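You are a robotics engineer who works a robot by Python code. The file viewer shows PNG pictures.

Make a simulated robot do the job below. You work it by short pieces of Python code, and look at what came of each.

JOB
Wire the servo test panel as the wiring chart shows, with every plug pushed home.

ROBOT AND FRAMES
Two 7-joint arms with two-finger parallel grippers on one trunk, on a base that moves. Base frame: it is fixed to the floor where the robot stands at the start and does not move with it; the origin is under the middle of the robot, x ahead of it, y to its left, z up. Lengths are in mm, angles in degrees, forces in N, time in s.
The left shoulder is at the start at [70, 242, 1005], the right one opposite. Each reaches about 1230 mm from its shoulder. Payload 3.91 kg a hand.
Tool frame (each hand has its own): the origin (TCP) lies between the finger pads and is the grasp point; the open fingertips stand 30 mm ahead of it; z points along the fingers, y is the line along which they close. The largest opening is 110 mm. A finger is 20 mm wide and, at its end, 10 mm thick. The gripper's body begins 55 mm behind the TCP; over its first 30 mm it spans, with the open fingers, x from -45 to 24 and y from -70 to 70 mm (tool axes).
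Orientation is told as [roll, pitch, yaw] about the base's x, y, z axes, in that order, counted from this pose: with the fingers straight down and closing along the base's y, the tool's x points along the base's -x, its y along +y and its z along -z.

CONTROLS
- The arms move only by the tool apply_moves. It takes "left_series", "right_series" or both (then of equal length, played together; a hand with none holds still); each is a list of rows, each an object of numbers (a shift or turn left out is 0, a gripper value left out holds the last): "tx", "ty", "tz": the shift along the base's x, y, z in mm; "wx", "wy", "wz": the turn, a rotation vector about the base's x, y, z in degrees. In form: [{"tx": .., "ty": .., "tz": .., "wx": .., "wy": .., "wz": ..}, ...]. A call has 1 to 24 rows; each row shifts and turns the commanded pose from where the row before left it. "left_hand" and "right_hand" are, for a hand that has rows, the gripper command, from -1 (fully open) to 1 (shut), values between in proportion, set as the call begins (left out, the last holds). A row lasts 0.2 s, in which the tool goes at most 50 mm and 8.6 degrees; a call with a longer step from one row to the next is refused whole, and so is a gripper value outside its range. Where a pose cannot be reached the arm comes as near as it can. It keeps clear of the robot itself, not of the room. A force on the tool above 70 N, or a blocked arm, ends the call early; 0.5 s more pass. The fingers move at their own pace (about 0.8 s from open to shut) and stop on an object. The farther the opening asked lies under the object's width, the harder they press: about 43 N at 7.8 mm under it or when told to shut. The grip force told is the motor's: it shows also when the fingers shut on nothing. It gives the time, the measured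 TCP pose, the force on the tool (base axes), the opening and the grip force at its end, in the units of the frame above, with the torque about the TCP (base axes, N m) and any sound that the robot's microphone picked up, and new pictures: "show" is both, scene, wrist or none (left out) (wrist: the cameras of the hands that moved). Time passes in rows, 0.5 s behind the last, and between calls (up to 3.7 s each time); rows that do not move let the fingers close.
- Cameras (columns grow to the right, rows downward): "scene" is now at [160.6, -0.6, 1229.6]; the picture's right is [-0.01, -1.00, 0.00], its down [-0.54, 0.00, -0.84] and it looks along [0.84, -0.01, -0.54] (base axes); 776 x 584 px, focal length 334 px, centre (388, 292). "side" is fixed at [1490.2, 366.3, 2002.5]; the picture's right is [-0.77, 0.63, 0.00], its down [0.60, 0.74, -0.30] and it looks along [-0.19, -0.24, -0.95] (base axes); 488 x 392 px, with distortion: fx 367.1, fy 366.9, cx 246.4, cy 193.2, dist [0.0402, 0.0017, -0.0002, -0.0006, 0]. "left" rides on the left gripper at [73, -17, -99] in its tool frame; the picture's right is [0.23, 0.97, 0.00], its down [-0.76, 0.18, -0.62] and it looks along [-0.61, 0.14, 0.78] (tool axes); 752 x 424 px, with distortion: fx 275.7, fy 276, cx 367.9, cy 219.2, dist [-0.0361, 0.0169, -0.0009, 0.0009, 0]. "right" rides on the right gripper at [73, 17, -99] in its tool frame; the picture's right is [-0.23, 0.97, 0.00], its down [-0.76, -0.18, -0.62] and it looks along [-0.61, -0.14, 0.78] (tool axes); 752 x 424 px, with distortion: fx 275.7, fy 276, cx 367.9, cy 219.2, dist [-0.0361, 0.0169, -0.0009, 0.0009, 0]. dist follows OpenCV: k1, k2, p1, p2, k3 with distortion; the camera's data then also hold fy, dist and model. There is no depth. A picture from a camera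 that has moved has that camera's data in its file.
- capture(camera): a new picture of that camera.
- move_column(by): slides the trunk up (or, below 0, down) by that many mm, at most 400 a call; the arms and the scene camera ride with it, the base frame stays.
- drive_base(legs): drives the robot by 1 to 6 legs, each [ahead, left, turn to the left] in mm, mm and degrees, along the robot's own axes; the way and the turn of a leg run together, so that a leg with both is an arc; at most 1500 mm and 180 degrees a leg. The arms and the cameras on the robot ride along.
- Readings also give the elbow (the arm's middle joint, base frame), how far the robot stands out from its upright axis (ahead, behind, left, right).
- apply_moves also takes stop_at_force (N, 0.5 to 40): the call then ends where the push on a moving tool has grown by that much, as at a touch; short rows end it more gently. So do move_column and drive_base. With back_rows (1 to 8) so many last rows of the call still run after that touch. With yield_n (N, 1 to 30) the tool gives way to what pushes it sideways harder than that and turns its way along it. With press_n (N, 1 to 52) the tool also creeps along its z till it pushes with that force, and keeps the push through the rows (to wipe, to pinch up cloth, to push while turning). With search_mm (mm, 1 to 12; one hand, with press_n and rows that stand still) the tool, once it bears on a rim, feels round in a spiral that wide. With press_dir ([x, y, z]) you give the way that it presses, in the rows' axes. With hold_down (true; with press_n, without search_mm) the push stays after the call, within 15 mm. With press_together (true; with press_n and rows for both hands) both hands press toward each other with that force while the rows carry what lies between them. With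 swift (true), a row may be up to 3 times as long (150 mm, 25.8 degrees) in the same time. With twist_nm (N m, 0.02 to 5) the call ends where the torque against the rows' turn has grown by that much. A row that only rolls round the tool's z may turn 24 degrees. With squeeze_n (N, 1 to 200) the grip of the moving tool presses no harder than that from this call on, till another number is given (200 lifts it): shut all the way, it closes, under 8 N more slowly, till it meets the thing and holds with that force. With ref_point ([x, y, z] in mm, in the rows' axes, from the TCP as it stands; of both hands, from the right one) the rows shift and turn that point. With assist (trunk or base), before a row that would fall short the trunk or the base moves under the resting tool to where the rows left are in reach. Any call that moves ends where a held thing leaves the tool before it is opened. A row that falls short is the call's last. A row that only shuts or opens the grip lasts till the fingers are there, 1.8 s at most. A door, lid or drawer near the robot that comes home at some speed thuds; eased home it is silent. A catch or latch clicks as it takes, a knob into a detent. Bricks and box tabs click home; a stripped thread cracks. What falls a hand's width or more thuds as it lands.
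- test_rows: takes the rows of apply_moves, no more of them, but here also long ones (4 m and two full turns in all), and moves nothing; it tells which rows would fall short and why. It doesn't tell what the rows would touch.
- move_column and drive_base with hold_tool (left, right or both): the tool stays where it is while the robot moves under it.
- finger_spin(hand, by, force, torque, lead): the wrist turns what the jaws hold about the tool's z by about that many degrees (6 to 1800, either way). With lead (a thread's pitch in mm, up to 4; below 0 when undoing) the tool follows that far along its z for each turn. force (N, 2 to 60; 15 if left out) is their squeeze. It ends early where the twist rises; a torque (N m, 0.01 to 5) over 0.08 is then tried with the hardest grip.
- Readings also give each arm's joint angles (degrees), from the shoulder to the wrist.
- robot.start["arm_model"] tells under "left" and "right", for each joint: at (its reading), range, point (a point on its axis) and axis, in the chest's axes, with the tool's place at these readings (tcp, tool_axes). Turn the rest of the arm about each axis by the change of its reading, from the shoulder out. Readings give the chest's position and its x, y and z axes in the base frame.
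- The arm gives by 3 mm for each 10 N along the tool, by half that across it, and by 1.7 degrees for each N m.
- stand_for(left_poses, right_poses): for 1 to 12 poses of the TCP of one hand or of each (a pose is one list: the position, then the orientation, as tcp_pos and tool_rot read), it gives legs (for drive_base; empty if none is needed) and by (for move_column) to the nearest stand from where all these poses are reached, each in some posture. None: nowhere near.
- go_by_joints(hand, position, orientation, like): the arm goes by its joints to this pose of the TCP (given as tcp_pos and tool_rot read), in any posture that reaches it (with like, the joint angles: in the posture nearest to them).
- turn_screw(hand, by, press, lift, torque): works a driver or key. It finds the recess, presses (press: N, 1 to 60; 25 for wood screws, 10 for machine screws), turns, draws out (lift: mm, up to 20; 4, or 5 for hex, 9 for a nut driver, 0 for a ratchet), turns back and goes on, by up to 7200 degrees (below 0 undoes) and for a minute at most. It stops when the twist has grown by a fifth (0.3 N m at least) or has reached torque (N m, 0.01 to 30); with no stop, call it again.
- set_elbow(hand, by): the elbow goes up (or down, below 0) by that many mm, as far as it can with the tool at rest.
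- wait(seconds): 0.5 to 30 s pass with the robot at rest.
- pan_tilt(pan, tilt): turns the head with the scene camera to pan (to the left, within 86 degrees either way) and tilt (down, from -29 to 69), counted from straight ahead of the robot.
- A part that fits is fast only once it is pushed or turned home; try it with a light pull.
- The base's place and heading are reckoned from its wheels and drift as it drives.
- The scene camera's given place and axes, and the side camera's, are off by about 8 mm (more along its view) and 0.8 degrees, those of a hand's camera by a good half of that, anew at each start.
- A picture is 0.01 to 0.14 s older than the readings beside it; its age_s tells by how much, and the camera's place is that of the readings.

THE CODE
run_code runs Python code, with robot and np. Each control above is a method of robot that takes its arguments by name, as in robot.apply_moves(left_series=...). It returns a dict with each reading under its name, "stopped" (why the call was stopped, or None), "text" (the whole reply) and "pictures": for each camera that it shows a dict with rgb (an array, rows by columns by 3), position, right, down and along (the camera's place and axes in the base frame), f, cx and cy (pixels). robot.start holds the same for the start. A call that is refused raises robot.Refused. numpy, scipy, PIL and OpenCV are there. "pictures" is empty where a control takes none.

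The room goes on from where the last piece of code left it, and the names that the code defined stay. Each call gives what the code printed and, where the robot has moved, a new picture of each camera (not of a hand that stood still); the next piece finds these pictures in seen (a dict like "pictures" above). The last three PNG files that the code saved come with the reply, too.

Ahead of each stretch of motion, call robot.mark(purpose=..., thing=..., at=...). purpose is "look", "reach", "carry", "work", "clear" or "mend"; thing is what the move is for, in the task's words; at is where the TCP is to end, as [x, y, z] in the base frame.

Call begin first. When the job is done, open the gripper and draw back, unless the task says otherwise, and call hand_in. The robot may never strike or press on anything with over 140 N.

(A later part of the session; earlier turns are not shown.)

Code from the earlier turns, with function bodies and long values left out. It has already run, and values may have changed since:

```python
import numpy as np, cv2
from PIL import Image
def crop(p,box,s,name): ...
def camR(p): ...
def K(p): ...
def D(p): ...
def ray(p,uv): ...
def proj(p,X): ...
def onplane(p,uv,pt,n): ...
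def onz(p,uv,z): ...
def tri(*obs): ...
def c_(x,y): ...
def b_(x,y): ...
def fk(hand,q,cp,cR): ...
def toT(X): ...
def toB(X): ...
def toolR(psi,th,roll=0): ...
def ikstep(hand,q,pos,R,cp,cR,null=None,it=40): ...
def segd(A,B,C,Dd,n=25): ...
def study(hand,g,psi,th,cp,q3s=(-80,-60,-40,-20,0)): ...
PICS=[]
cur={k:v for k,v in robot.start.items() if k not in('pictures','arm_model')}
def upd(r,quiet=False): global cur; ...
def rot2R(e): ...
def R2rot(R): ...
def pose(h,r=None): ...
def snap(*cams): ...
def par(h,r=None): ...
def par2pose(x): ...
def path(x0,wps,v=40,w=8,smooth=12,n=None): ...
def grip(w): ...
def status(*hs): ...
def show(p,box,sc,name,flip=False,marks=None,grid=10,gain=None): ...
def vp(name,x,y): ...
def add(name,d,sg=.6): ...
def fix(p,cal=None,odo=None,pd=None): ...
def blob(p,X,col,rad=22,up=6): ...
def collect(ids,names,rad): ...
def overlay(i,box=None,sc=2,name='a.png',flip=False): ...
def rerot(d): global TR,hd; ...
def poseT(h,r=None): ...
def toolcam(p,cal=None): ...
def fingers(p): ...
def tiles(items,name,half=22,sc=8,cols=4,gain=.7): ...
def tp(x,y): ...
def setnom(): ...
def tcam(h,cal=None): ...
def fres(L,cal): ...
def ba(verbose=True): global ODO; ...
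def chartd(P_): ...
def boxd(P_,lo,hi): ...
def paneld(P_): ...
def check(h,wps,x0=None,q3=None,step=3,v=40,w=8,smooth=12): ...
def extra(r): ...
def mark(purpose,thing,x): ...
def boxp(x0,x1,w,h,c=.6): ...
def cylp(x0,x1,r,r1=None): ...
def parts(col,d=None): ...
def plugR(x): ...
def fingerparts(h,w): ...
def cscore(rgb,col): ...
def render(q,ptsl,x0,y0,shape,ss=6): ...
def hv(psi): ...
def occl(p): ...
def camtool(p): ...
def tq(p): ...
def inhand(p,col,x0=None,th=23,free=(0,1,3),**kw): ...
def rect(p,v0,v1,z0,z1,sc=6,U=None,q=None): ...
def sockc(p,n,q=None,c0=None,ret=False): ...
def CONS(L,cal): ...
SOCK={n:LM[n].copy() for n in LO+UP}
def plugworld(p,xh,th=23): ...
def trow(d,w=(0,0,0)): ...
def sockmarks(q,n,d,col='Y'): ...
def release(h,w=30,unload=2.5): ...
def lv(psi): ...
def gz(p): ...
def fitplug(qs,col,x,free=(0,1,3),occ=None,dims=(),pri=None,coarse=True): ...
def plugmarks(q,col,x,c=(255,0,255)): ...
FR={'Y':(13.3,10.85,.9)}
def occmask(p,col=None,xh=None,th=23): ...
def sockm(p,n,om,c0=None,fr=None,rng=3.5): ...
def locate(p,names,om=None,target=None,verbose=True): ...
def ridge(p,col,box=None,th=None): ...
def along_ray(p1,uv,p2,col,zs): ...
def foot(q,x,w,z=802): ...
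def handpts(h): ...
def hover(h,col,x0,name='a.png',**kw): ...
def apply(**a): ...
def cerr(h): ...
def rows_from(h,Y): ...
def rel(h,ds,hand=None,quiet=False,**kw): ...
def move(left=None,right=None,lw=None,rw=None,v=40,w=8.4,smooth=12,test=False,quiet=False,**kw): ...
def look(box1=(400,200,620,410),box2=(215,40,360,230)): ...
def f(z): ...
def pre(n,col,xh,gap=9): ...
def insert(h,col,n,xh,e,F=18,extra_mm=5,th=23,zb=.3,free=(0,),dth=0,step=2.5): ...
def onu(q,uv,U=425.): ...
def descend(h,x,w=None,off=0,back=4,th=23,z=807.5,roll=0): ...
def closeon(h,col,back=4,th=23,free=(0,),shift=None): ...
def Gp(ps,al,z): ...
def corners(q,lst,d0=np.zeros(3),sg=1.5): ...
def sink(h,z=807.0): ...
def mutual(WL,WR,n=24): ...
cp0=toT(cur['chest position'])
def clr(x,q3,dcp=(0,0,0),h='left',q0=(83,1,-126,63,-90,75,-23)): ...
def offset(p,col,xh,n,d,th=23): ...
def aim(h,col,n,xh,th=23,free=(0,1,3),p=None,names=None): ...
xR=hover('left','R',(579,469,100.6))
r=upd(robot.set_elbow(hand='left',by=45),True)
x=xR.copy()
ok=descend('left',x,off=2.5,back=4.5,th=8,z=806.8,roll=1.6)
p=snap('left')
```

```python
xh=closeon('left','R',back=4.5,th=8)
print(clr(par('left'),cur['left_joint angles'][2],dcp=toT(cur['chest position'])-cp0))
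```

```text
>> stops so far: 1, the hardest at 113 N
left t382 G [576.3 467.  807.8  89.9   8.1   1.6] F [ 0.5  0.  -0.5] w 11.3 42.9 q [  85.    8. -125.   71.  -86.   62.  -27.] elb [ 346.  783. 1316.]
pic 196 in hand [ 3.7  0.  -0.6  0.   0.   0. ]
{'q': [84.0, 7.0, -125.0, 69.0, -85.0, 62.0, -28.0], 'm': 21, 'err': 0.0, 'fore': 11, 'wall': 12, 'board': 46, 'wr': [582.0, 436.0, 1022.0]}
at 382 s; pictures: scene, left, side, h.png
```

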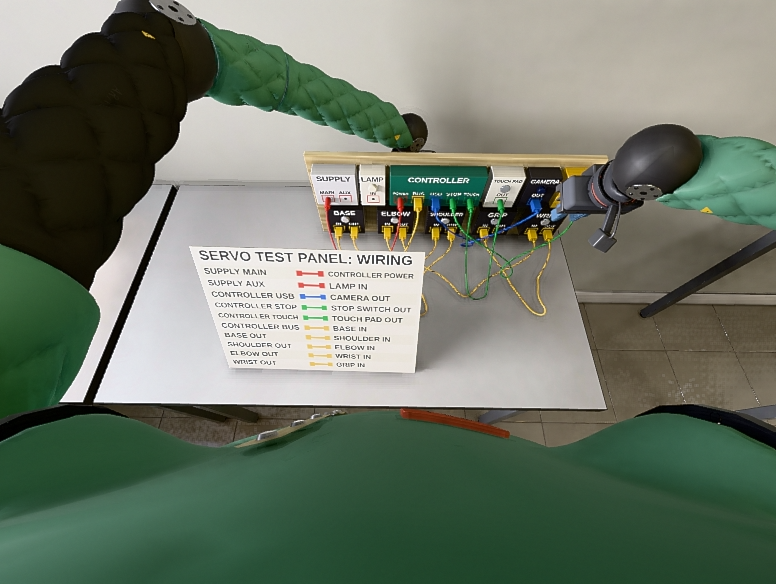

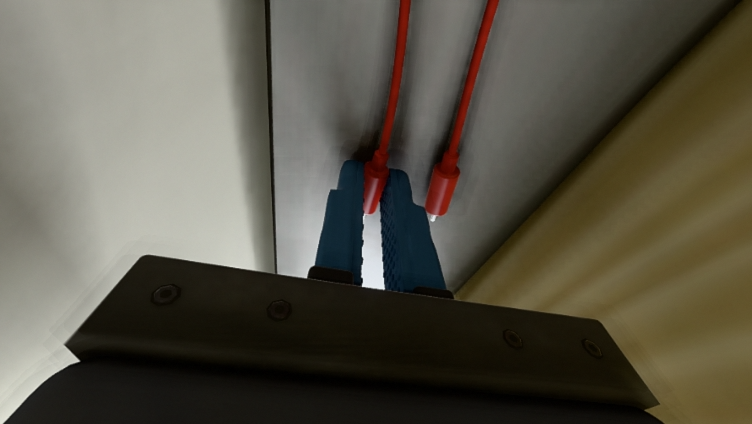

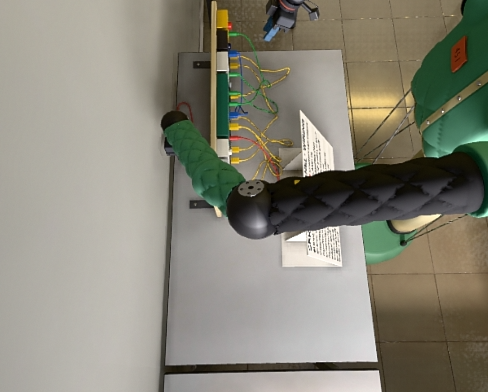

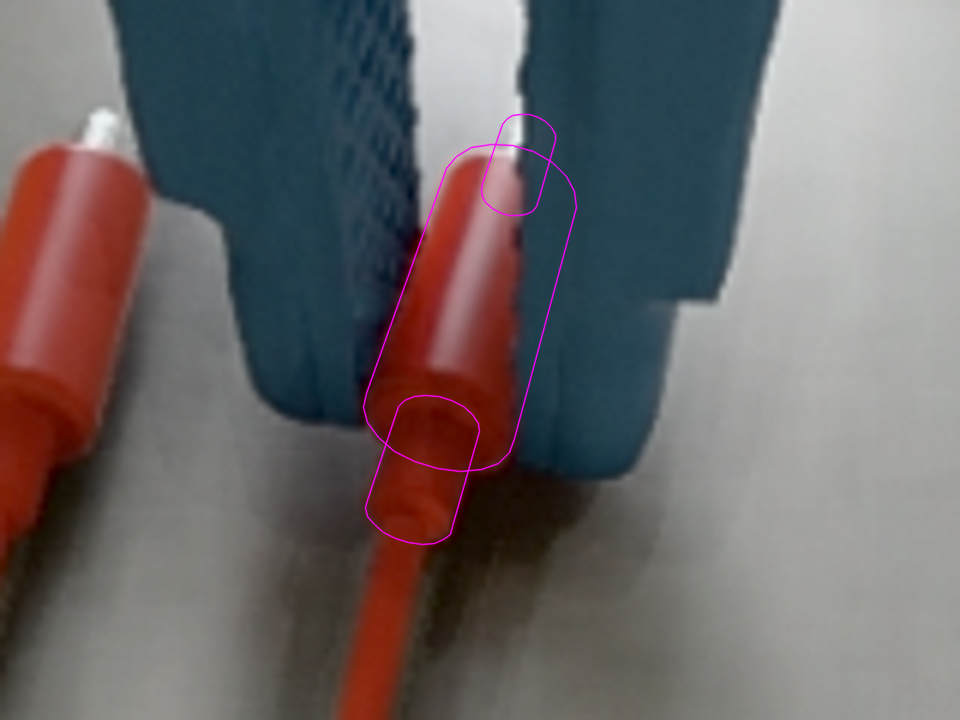

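```python
xhA=xh.copy()
p=PICS[194];q=fix(p)
for px in[(820,295),(815,322),(700,315)]:
    uv=(751-(px[0]+.5)/2+.5,423-(px[1]+.5)/2+.5);print(onz(q,uv,803).round())
W=[(574,469,860,90,8,1.5),(566,560,925,90,8,0),(550,700,960,90,8,0),(520,830,975,80,8,0)]
for y in path(par('left'),W,35,8,12):
    c=clr(y,-112);print(y.round(),c['fore'],c['wall'],c['board'],c['m'],c['q'])
move(left=W,v=35,test=True)
```

```text
[568. 632. 803.]
[570. 607. 803.]
[511. 601. 803.]
[576. 468. 825.  90.   8.   2.] 7 13 45 34 [79.0, 12.0, -112.0, 71.0, -96.0, 72.0, -28.0]
[574. 472. 857.  90.   8.   1.] 30 15 43 35 [81.0, 13.0, -112.0, 74.0, -94.0, 73.0, -27.0]
[572. 496. 879.  90.   8.   1.] 45 18 41 35 [83.0, 16.0, -112.0, 78.0, -94.0, 73.0, -26.0]
[569. 524. 899.  90.   8.   1.] 57 22 38 35 [85.0, 19.0, -112.0, 81.0, -95.0, 73.0, -26.0]
[567. 551. 918.  90.   8.   0.] 69 25 34 35 [86.0, 22.0, -112.0, 84.0, -95.0, 74.0, -26.0]
[563. 583. 931.  90.   8.   0.] 76 29 31 35 [87.0, 25.0, -112.0, 87.0, -95.0, 74.0, -27.0]
[560. 615. 939.  90.   8.   0.] 80 33 27 35 [88.0, 29.0, -112.0, 89.0, -96.0, 74.0, -28.0]
[556. 648. 947.  90.   8.   0.] 84 37 23 35 [89.0, 32.0, -112.0, 91.0, -96.0, 74.0, -30.0]
[552. 681. 955.  90.   8.   0.] 89 40 20 35 [89.0, 35.0, -112.0, 93.0, -96.0, 75.0, -31.0]
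[547. 714. 962.  89.   8.   0.] 92 45 13 35 [90.0, 38.0, -112.0, 94.0, -97.0, 75.0, -34.0]
[539. 747. 965.  86.   8.   0.] 100 51 4 35 [90.0, 42.0, -112.0, 96.0, -98.0, 74.0, -38.0]
[531. 780. 969.  84.   8.   0.] 114 58 -4 35 [90.0, 45.0, -112.0, 97.0, -98.0, 74.0, -42.0]
[524. 813. 973.  81.   8.   0.] 134 64 -13 35 [91.0, 48.0, -112.0, 99.0, -99.0, 74.0, -47.0]
[520. 830. 975.  80.   8.   0.] 146 68 -18 34 [91.0, 50.0, -112.0, 99.0, -99.0, 74.0, -49.0]
14 every row is in reach
at 382 s; pictures: scene, side
```

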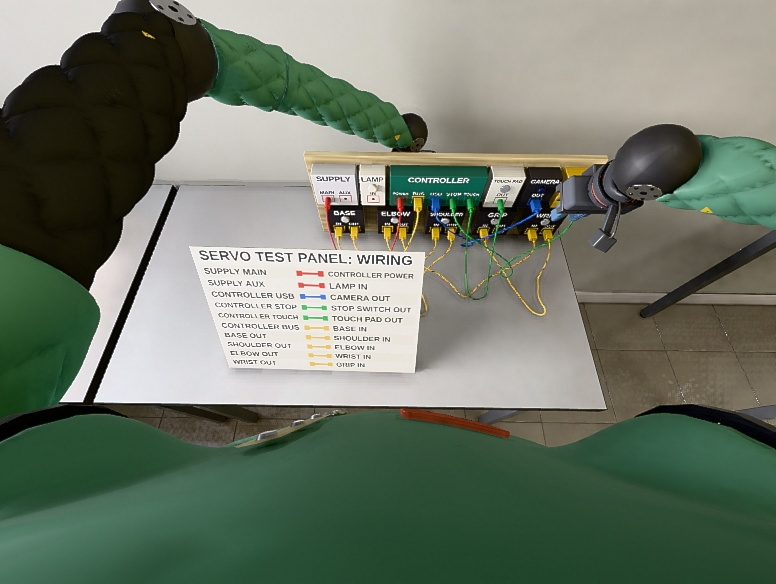

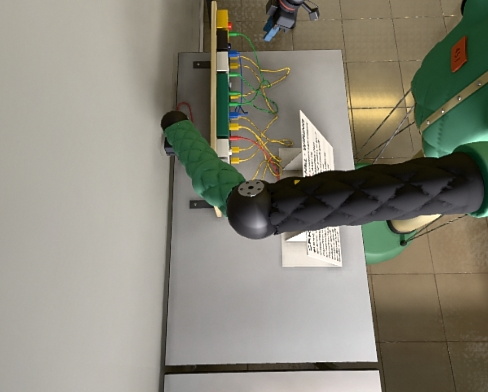

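```python
W=[(574,469,860,90,8,1.5),(566,560,915,90,8,0),(553,700,940,90,8,0),(520,840,950,80,8,0)]
mark('carry','red lead from behind the panel toward SUPPLY AUX',pre('AUX','R',xhA)[:4]+(8,))
r=move(left=W,v=35)
a=look((150,100,450,330),(140,130,330,380));p=snap('left');Image.fromarray(p['rgb']).resize((1504,848),Image.BICUBIC).rotate(180).save('a.png')
```

```text
>> stops so far: 1, the hardest at 113 N
left t385 G [519.7 840.5 950.1  80.    7.6  -0.1] F [-0.7 -0.7 -1.2] w 11.3 42.9 q [  97.   48. -123.   99.  -97.   66.  -48.] elb [ 188. 1115. 1414.]
   err [array([-0.3,  0.6,  0.1])]
[197, 198]
at 385 s; pictures: scene, left, side, b.png, c.png, a.png
```

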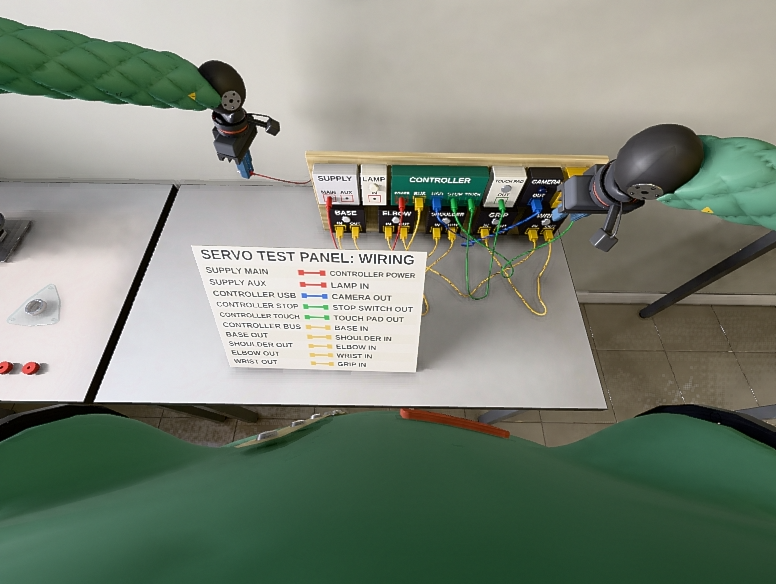

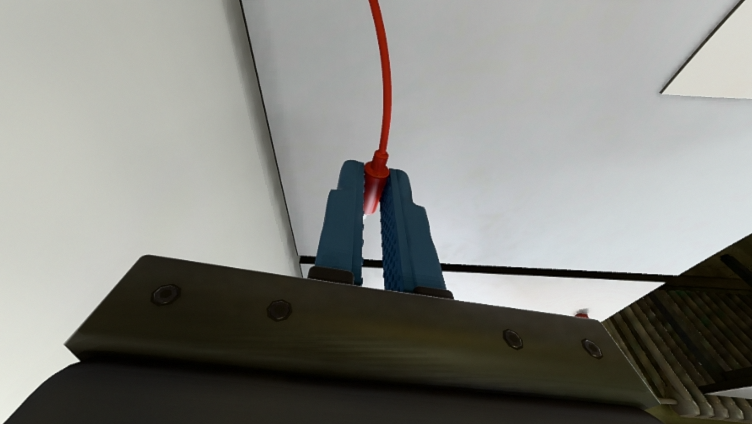

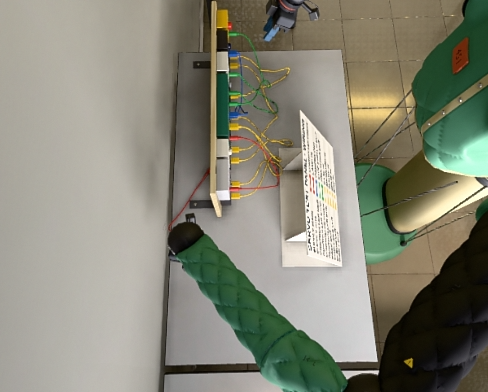

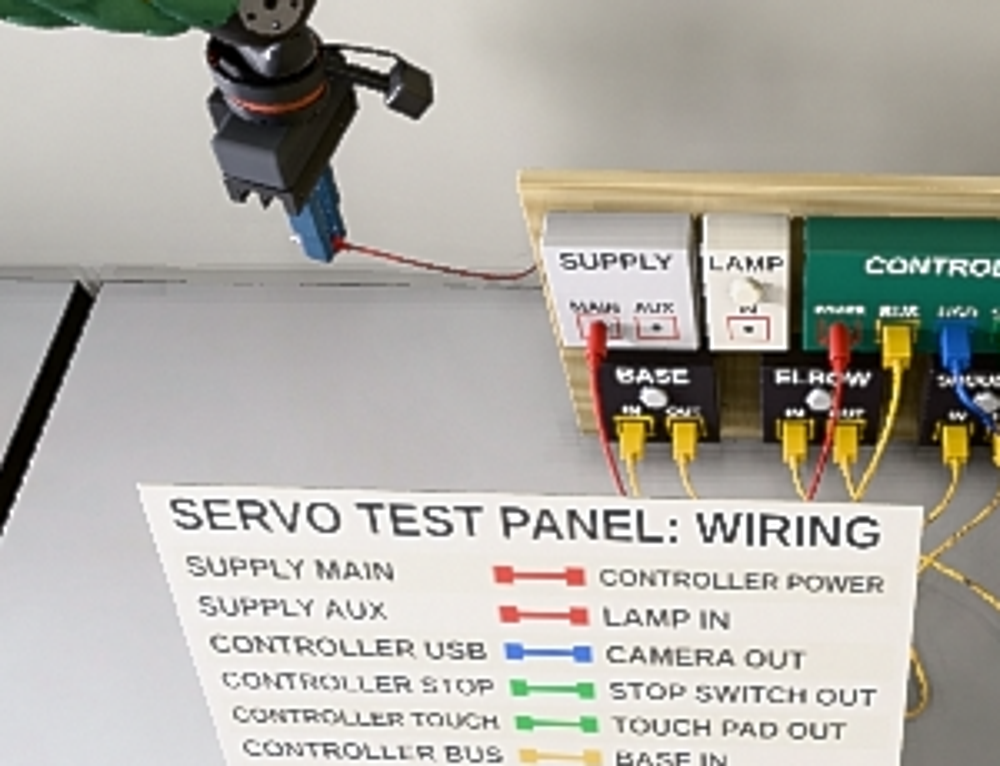

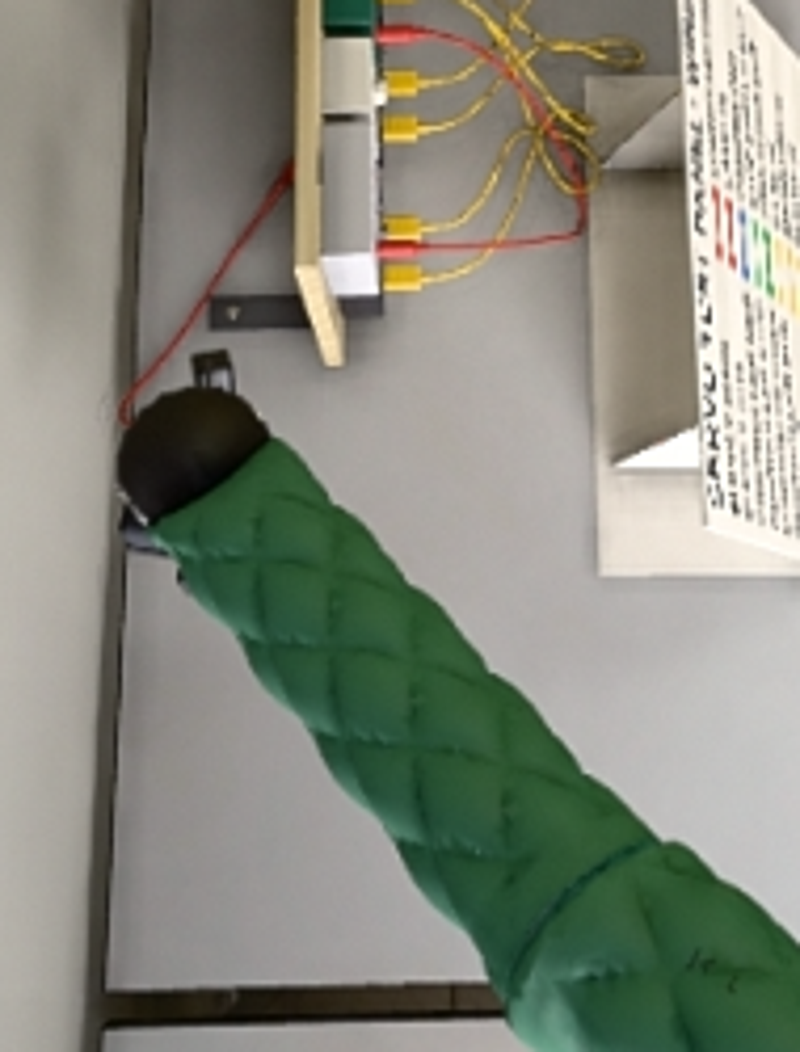

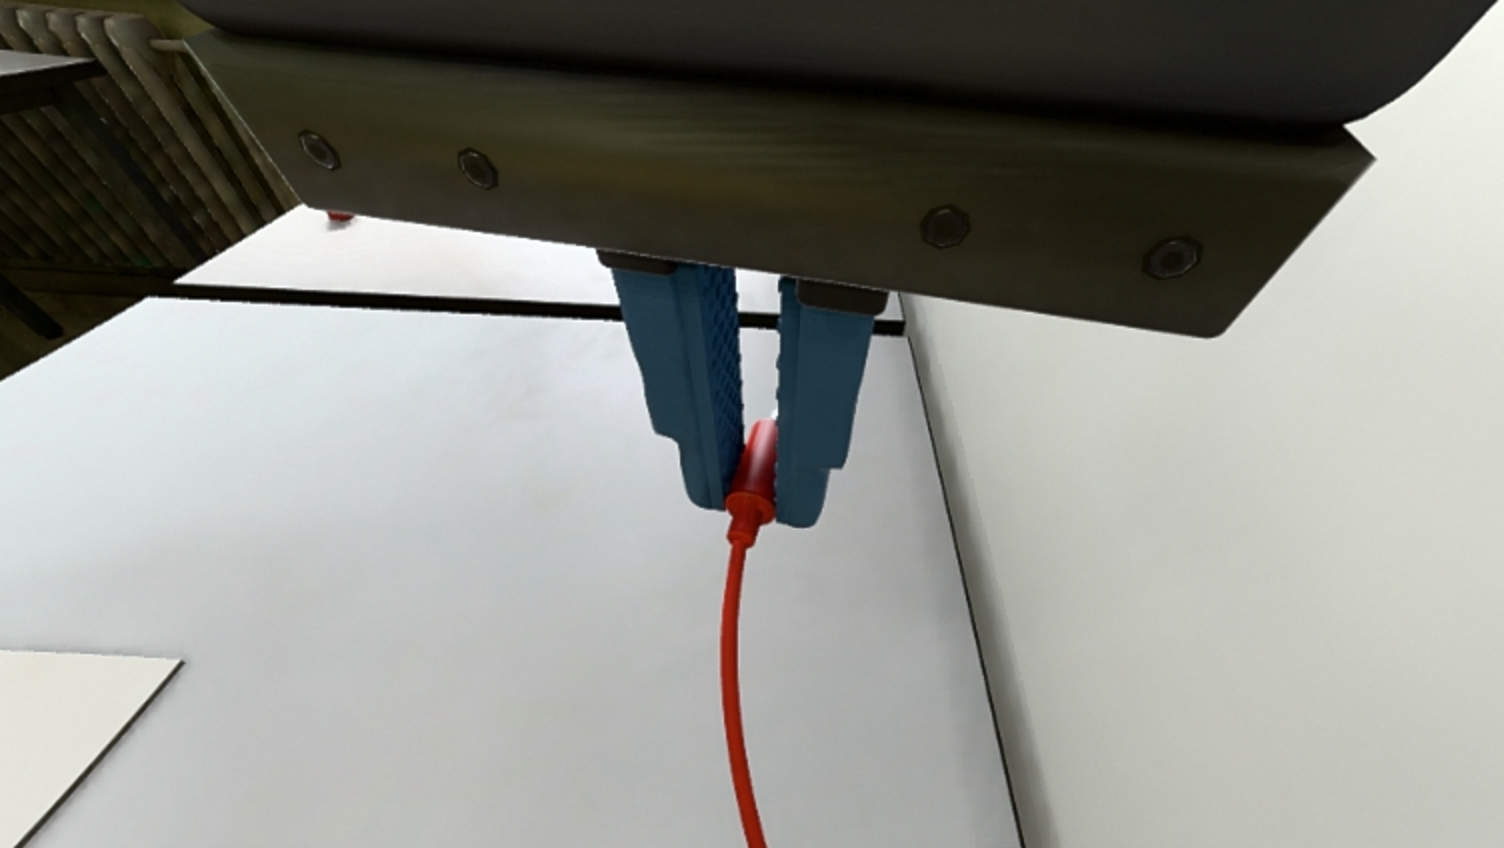

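```python
print([(p['id'],p['cam']) for p in PICS[:14]])
sc=[p for p in PICS[:12] if p['cam']=='scene']
ims=[np.array(Image.fromarray(p['rgb'])) for p in sc[:4]]
while len(ims)<4: ims.append(np.zeros_like(ims[0]))
Image.fromarray(np.vstack([np.hstack(ims[:2]),np.hstack(ims[2:4])])).save('a.png')
q=fix(PICS[198]);print('plug',onz(q,vp('c.png',285,175),807).round())
W=[(470,980,965,60,8,0),(390,1075,985,30,8,0),(290,1060,1010,5,8,0)]
check('left',W,step=2,v=35);move(left=W,v=35,test=True)
```

```text
[(0, 'scene'), (1, 'side'), (2, 'left'), (3, 'right'), (4, 'scene'), (5, 'left'), (6, 'right'), (7, 'side'), (8, 'scene'), (9, 'left'), (10, 'right'), (11, 'scene'), (12, 'left'), (13, 'right')]
plug [508. 504. 807.]
0 [514. 856. 952.  78.   8.  -0.] [  96.   49. -123.   98.  -97.   66.  -52.] 24 229 73 215 118
2 [493. 917. 958.  69.   8.  -0.] [  97.   56. -123.  100.  -99.   65.  -64.] 24 214 97 215 146
4 [470. 977. 965.  60.   8.  -0.] [  98.   62. -123.  102. -101.   65.  -78.] 24 195 119 223 175
6 [ 432. 1025.  974.   46.    8.    0.] [  99.   70. -123.  105. -103.   64.  -96.] 24 164 159 228 220
8 [ 392. 1069.  985.   31.    8.    0.] [ 100.   78. -123.  108. -103.   64. -116.] 24 171 206 246 268
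10 [ 335. 1067.  999.   16.    8.    0.] [ 102.   85. -123.  115. -105.   65. -131.] 24 170 273 240 328
12 [ 290. 1060. 1010.    5.    8.    0.] [ 104.   91. -123.  121. -105.   67. -142.] 23 171 327 240 374
min: joint margin, hand-chart, hand-panel, forearm-chart, forearm-panel [ 23 163  73 214 118]
12 every row is in reach
at 385 s; pictures: scene, side, a.png
```

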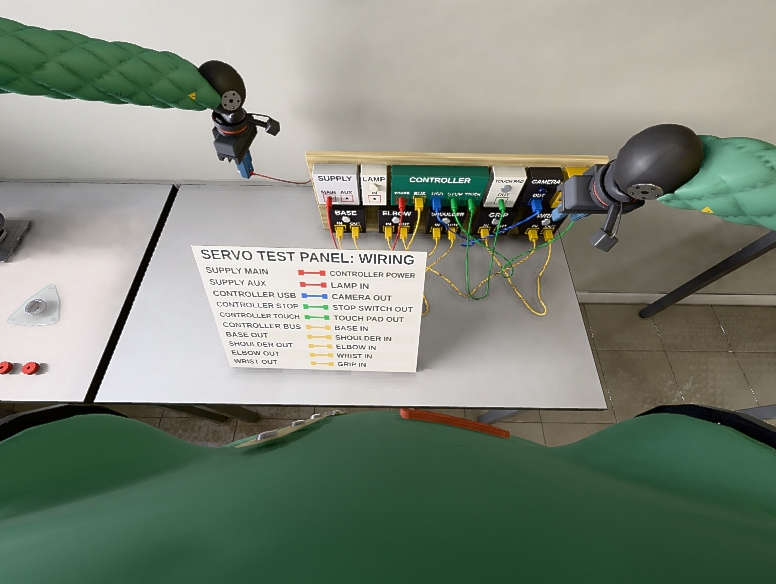

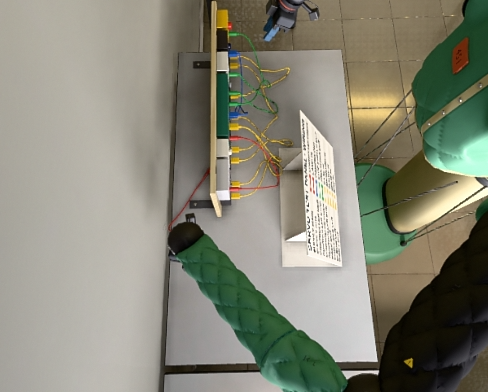

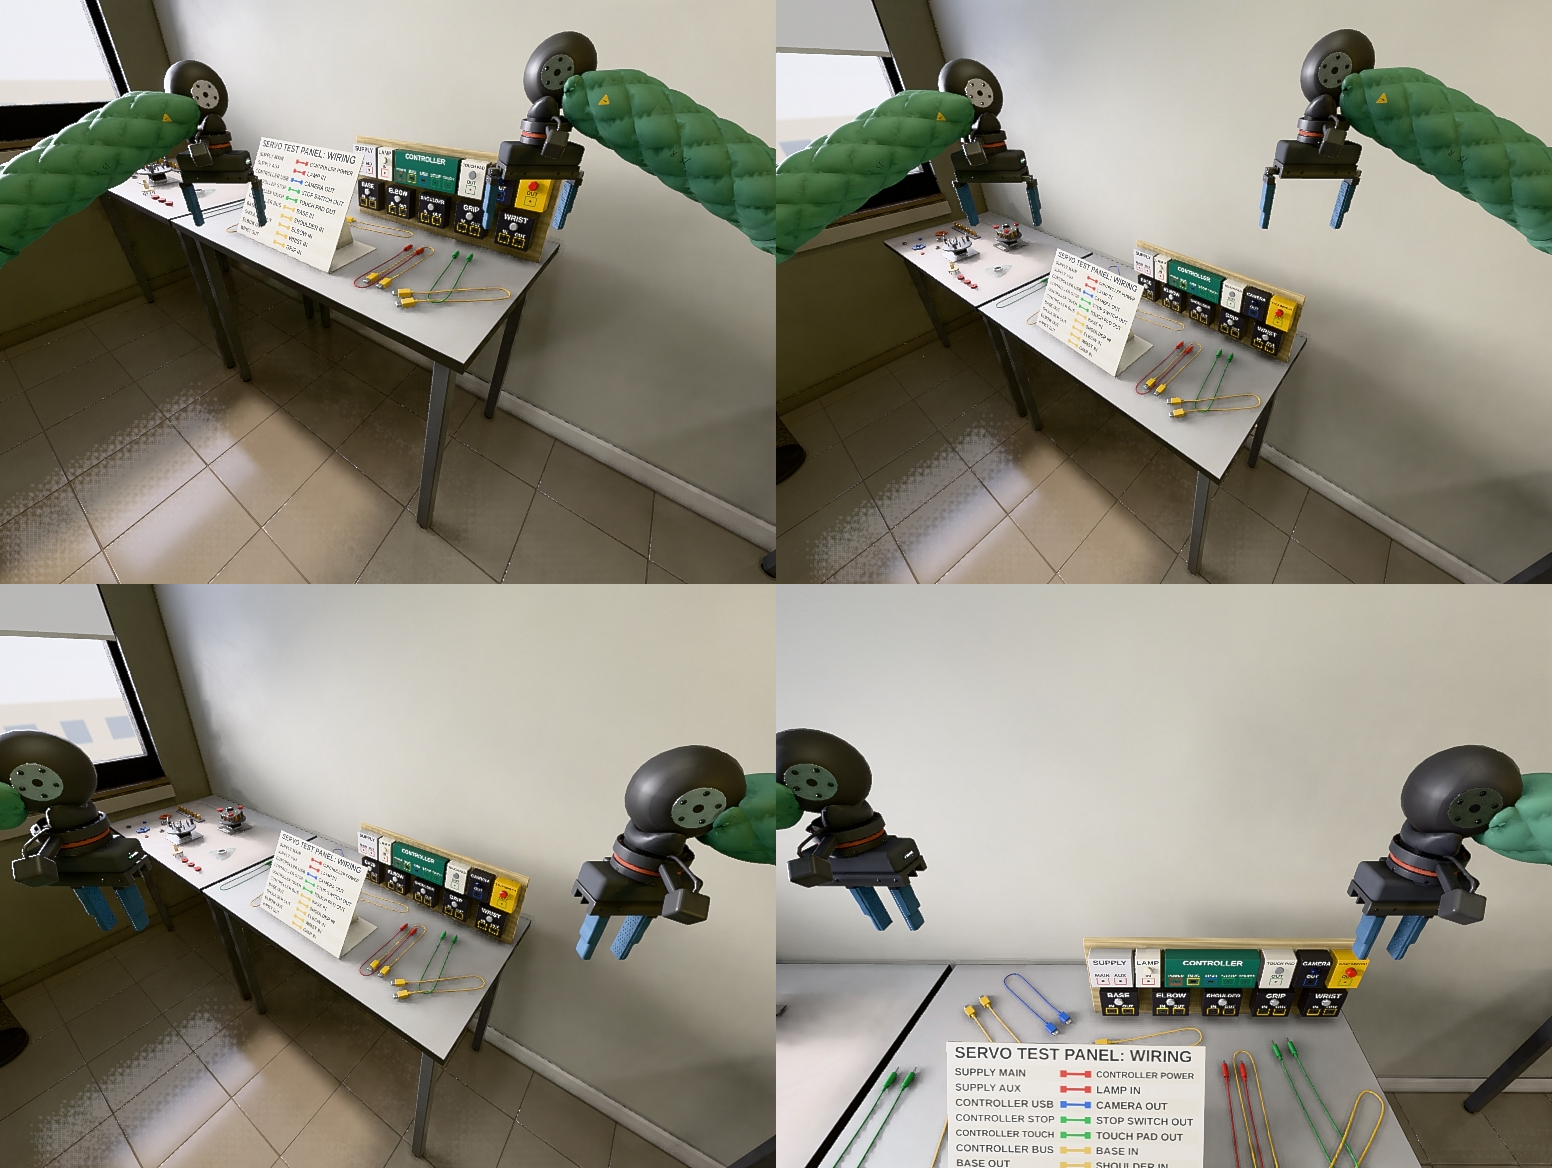

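```python
W=[(500,980,965,64,8,0),(430,1085,985,35,8,0),(310,1075,1010,8,8,0)]
r=move(left=W,v=32)
a=look((50,80,400,330),(140,150,330,392))
```

```text
>> stops so far: 1, the hardest at 113 N
left t389 G [ 310.7 1077.  1009.8    8.1    8.2    0.1] F [ 0.3  0.4 -0.5] w 11.3 43.1 q [ 102.   90. -120.  119. -104.   68. -141.] elb [-162. 1270. 1372.]
   err [array([ 0.5,  1.6, -0.2])]
[200, 201]
at 389 s; pictures: scene, left, side, b.png, c.png
```

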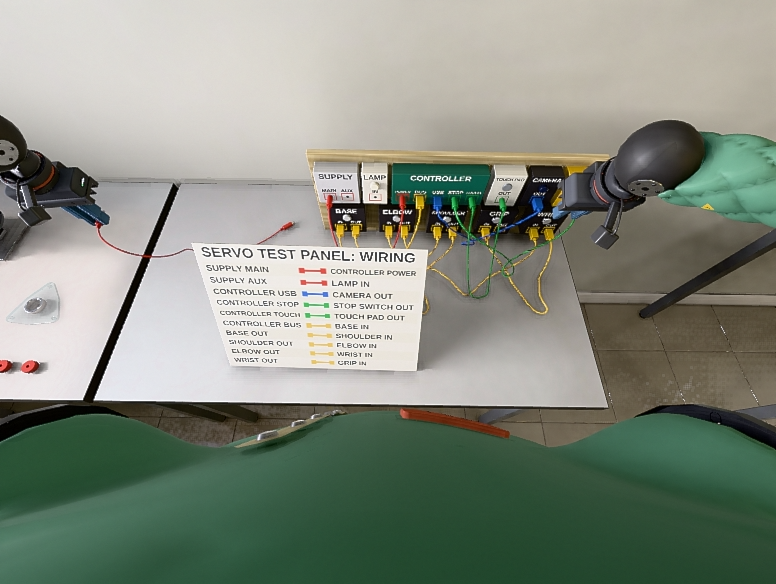

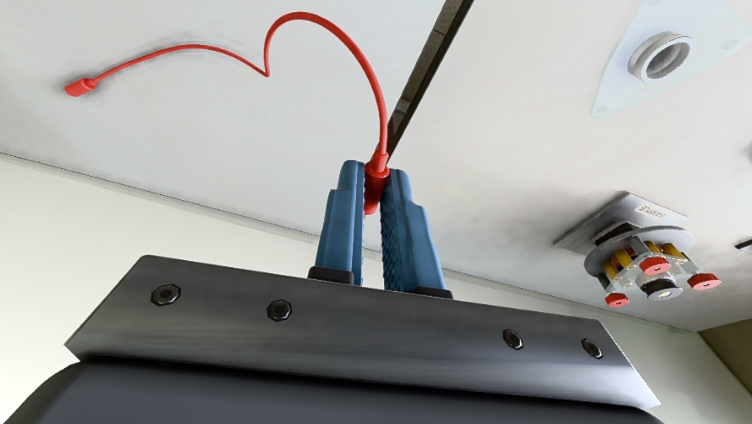

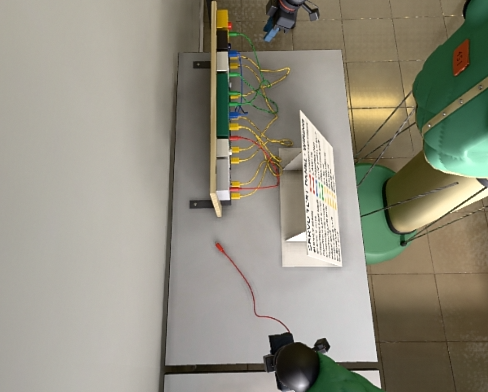

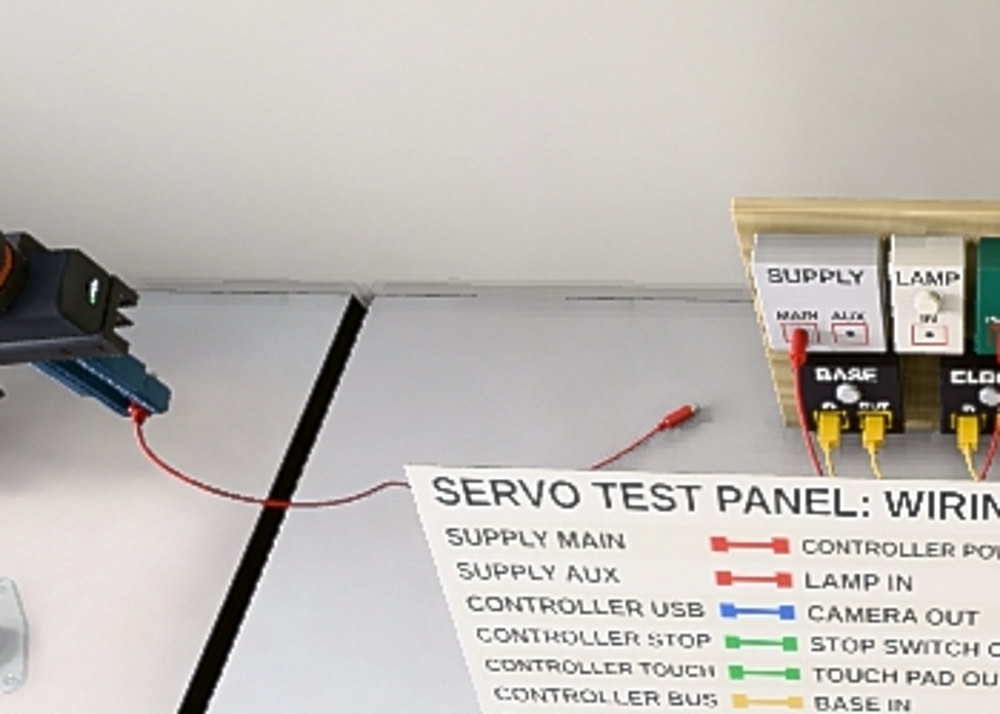

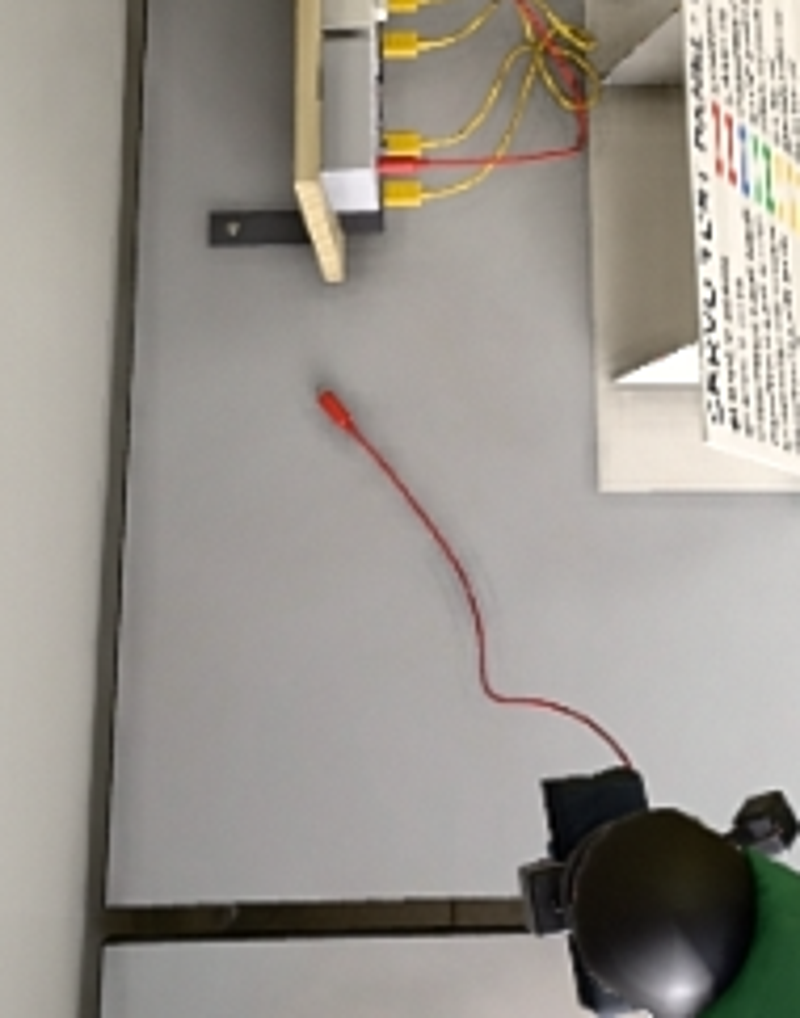

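```python
P=pre('LAMP','R',xhA)[:4]+(8,);print(P)
W=[(335,930,1040,0,8),(366,680,1050,0,8),(370,570,1038,0,8),(379,523,995,0,8),P]
check('left',W,step=2,v=38);check('left',W,step=20,v=38,q3=-108);move(left=W,v=38,test=True)
```

```text
(np.float64(389.59664280193454), np.float64(519.2), np.float64(970.2268196350714), 0, 8)
0 [ 314. 1059. 1014.    7.    8.    0.] [ 101.   88. -120.  119. -104.   67. -140.] 25 177 302 241 351
2 [ 326.  985. 1029.    3.    8.    0.] [ 102.   82. -120.  123. -104.   68. -135.] 21 124 290 205 336
4 [ 337.  912. 1041.    0.    8.    0.] [ 102.   76. -120.  125. -104.   69. -129.] 19 91 222 180 320
6 [ 347.  836. 1044.    0.    8.    0.] [ 102.   67. -120.  127. -105.   68. -119.] 17 81 158 167 282
8 [ 356.  761. 1047.    0.    8.    0.] [ 102.   59. -120.  127. -105.   68. -110.] 17 87 111 174 239
10 [ 365.  686. 1049.    0.    8.    0.] [ 103.   49. -120.  126. -103.   67. -102.] 18 93 96 183 210
12 [ 369.  611. 1042.    0.    8.    0.] [ 102.   40. -120.  124. -103.   66.  -95.] 20 89 88 182 193
14 [ 375.  545. 1015.    0.    8.    0.] [ 100.   31. -120.  120. -103.   64.  -90.] 24 69 60 165 165
16 [390. 519. 970.   0.   8.   0.] [  96.   28. -120.  115. -106.   63.  -89.] 27 53 13 141 119
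min: joint margin, hand-chart, hand-panel, forearm-chart, forearm-panel [ 17  53  13 141 119]
16 [390. 519. 970.   0.   8.   0.] [  86.   32. -108.  115. -111.   73.  -93.] 29 53 13 135 114
min: joint margin, hand-chart, hand-panel, forearm-chart, forearm-panel [ 17  53  13 135 114]
17 every row is in reach
at 389 s; pictures: scene, side
```

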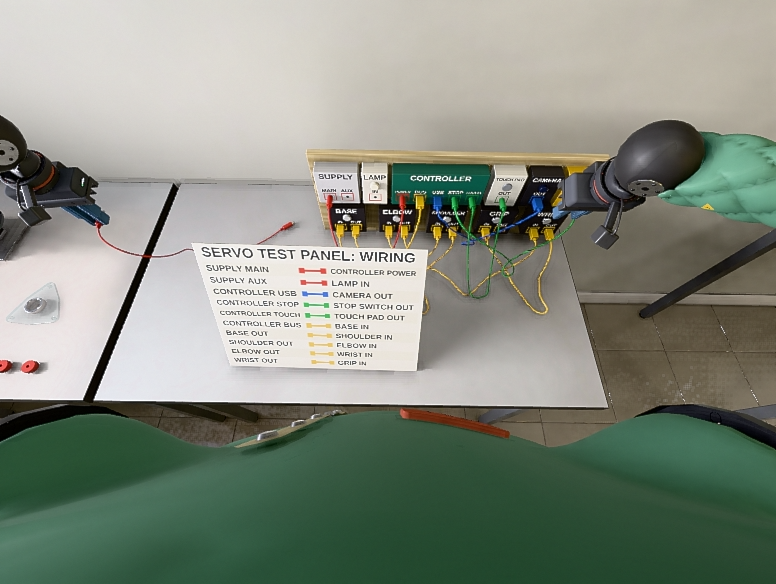

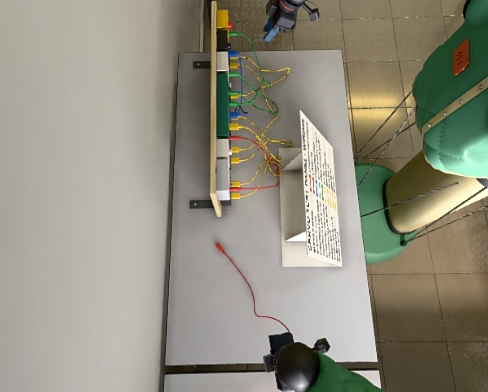

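```python
mark('carry','red plug to LAMP IN',P)
r=move(left=W,v=38)
xhA,e=aim('left','R','LAMP',xhA,th=8,free=(0,1))
check('left',[(408,519,970,0,8)],step=9)
a=look((230,120,450,280),(180,130,330,310))
```

```text
>> stops so far: 1, the hardest at 113 N
left t394 G [389.4 519.6 970.9  -0.1   7.9  -0.2] F [-0.4 -0.2 -0.2] w 11.3 43.3 q [  92.   30. -115.  117. -109.   68.  -89.] elb [ 291.  981. 1386.]
   err [array([-0.1,  0.4,  0.6])]
pic 202 in hand [ 3.6  0.1 -0.6  0.   0.   0. ]
    AUX [-1.88, 0.25] score 0.91 vis 43 53
panel shift [0.65, -1.38, -0.29]
tip [417.6 520.  969.7] socket-tip [7.99, -2.18, -0.85] plug ypr [-0.1  0.  -0.3]
1 [408. 519. 970.   0.   8.   0.] [  92.   29. -115.  113. -107.   67.  -92.] 31 70 12 151 110
min: joint margin, hand-chart, hand-panel, forearm-chart, forearm-panel [ 30  62  12 145 110]
[203, 204]
at 394 s; pictures: scene, left, side, a.png, b.png, c.png
```

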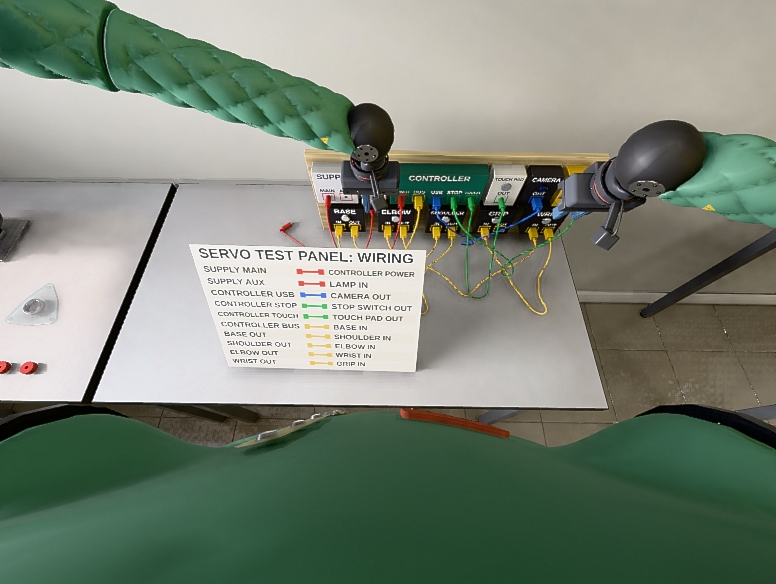

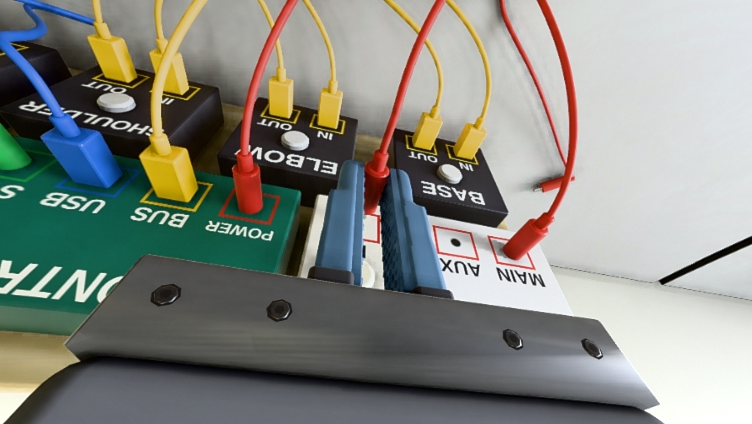

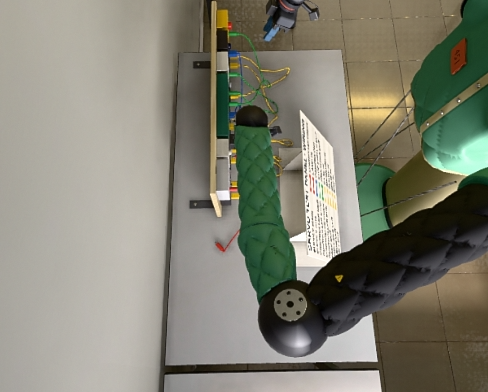

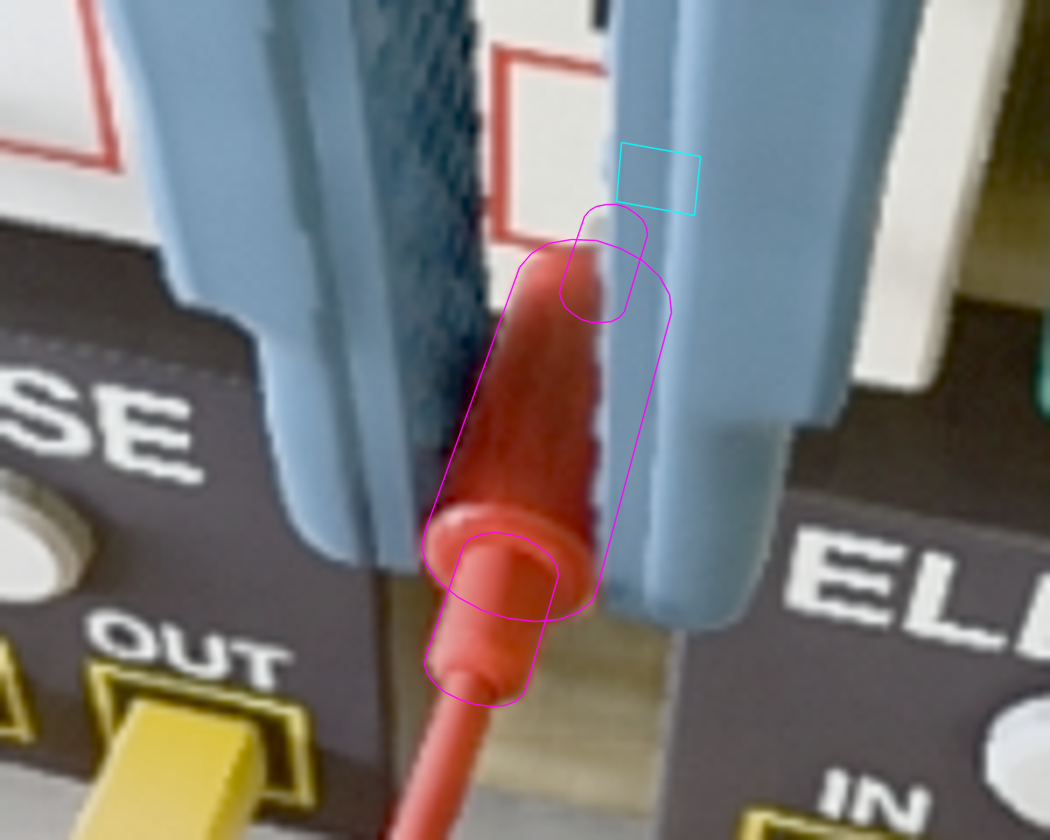

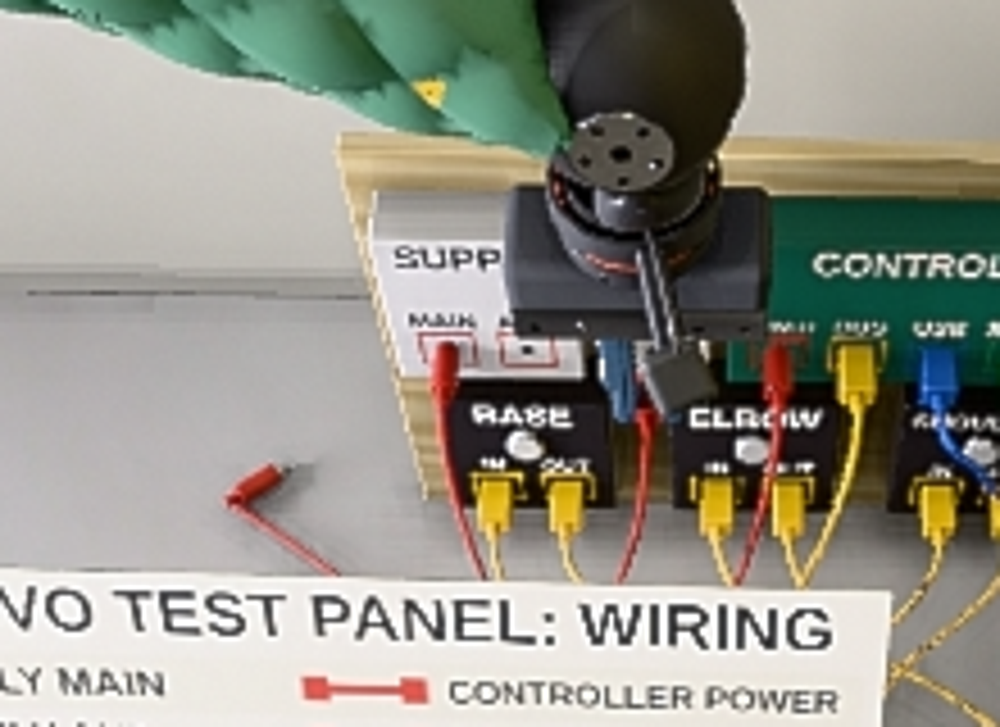

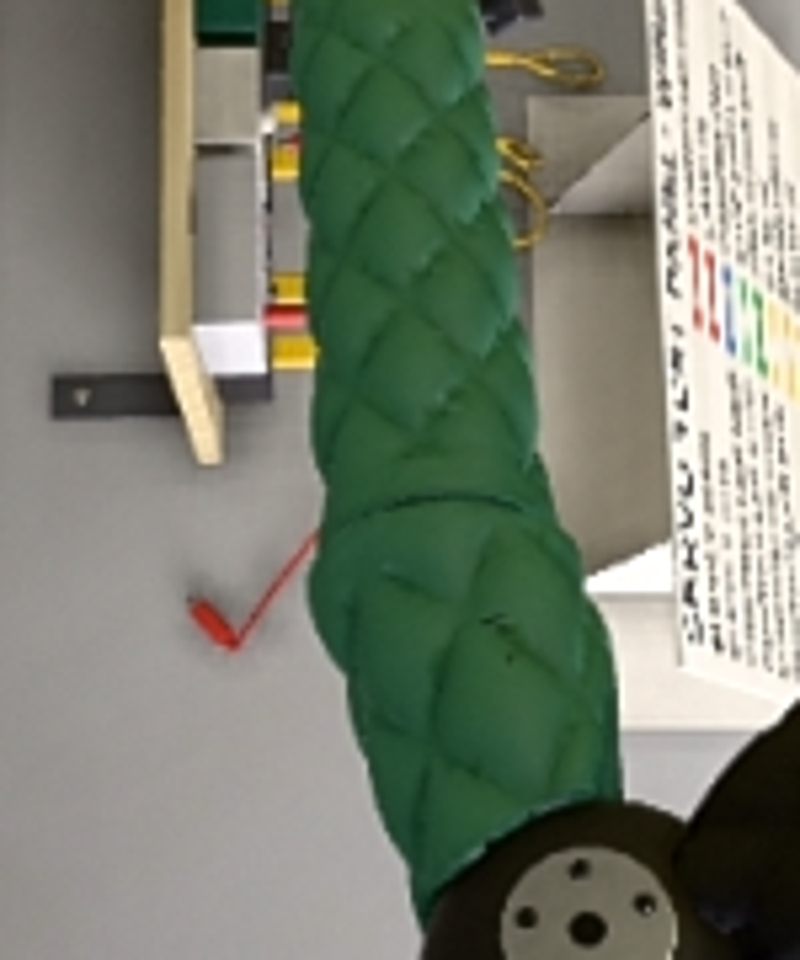

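```python
print(FR)
p=PICS[202];q=fix(p)
d=np.array([0.65,-1.38,-0.29])
for n in['AUX','LAMP','MAIN','POWER','BUS']:
    print(n,sockm(p,n,occmask(p,'R',xhA,8)))
```

```text
{'Y': (13.3, 10.85, 0.9), 'R': (13.3, 10.85, 0.9), 'G': (13.3, 10.85, 0.9), 'B': (13.3, 10.85, 0.9)}
AUX (array([582.1, 969.5]), 0.9074358344078064, np.float64(43.30865127175368), np.float64(53.43247991967871))
LAMP None
MAIN (array([621.9, 969.3]), 0.28477826714515686, np.float64(43.42369477911647), np.float64(53.463855421686745))
POWER (array([456.3, 969.6]), 0.3280351459980011, np.float64(43.42369477911647), np.float64(53.463855421686745))
BUS (array([416.6, 969.5]), 0.18221478164196014, np.float64(43.42369477911647), np.float64(53.463855421686745))
at 394 s; pictures: none, as the robot has not moved
```

```python
sc=7;v0,v1,z0,z1=435,645,950,1000
a=np.ascontiguousarray(rect(p,v0,v1,z0,z1,sc,q=q)); print(a.shape)
b=a.copy()
for n in['AUX','LAMP','MAIN','POWER']:
    v,z=SOCK[n][1:];x=(v1-v)*sc-.5;y=(z1-z)*sc-.5
    cv2.rectangle(b,(int(round(x-13.3*sc)),int(round(y-10.85*sc))),(int(round(x+13.3*sc)),int(round(y+10.85*sc))),(0,255,255),1);cv2.drawMarker(b,(int(round(x)),int(round(y))),(0,255,255),cv2.MARKER_CROSS,20,1)
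Image.fromarray(np.vstack([a,b])).save('a.png')
# profile of LAMP's left frame edge and top edge
m=cscore(a,'R')
for n in ['AUX','LAMP']:
    v,z=SOCK[n][1:];x=(v1-v-13.3)*sc-.5;ys=slice(int((z1-z-7)*sc),int((z1-z+7)*sc));xs=np.arange(int(x-3*sc),int(x+4.5*sc));pr=m[ys][:,xs].mean(0);pr=np.clip(pr-pr.max()*.4,0,None)
    print(n,'left edge dv',-( (pr*xs).sum()/pr.sum()-x)/sc)
    y=(z1-z-10.85)*sc-.5;xs=slice(int((v1-v-10)*sc),int((v1-v-5)*sc));ys=np.arange(int(y-2.5*sc),int(y+2.5*sc));pr=m[ys][:,xs].mean(1);pr=np.clip(pr-pr.max()*.4,0,None)
    print(n,'top edge dz',-((pr*ys).sum()/pr.sum()-y)/sc)
```

```text
(350, 1470, 3)
AUX left edge dv -2.071717523488977
AUX top edge dz 0.008012720358254097
LAMP left edge dv -0.7110063103987808
LAMP top edge dz 0.16135411311043818
at 394 s; pictures: a.png
```

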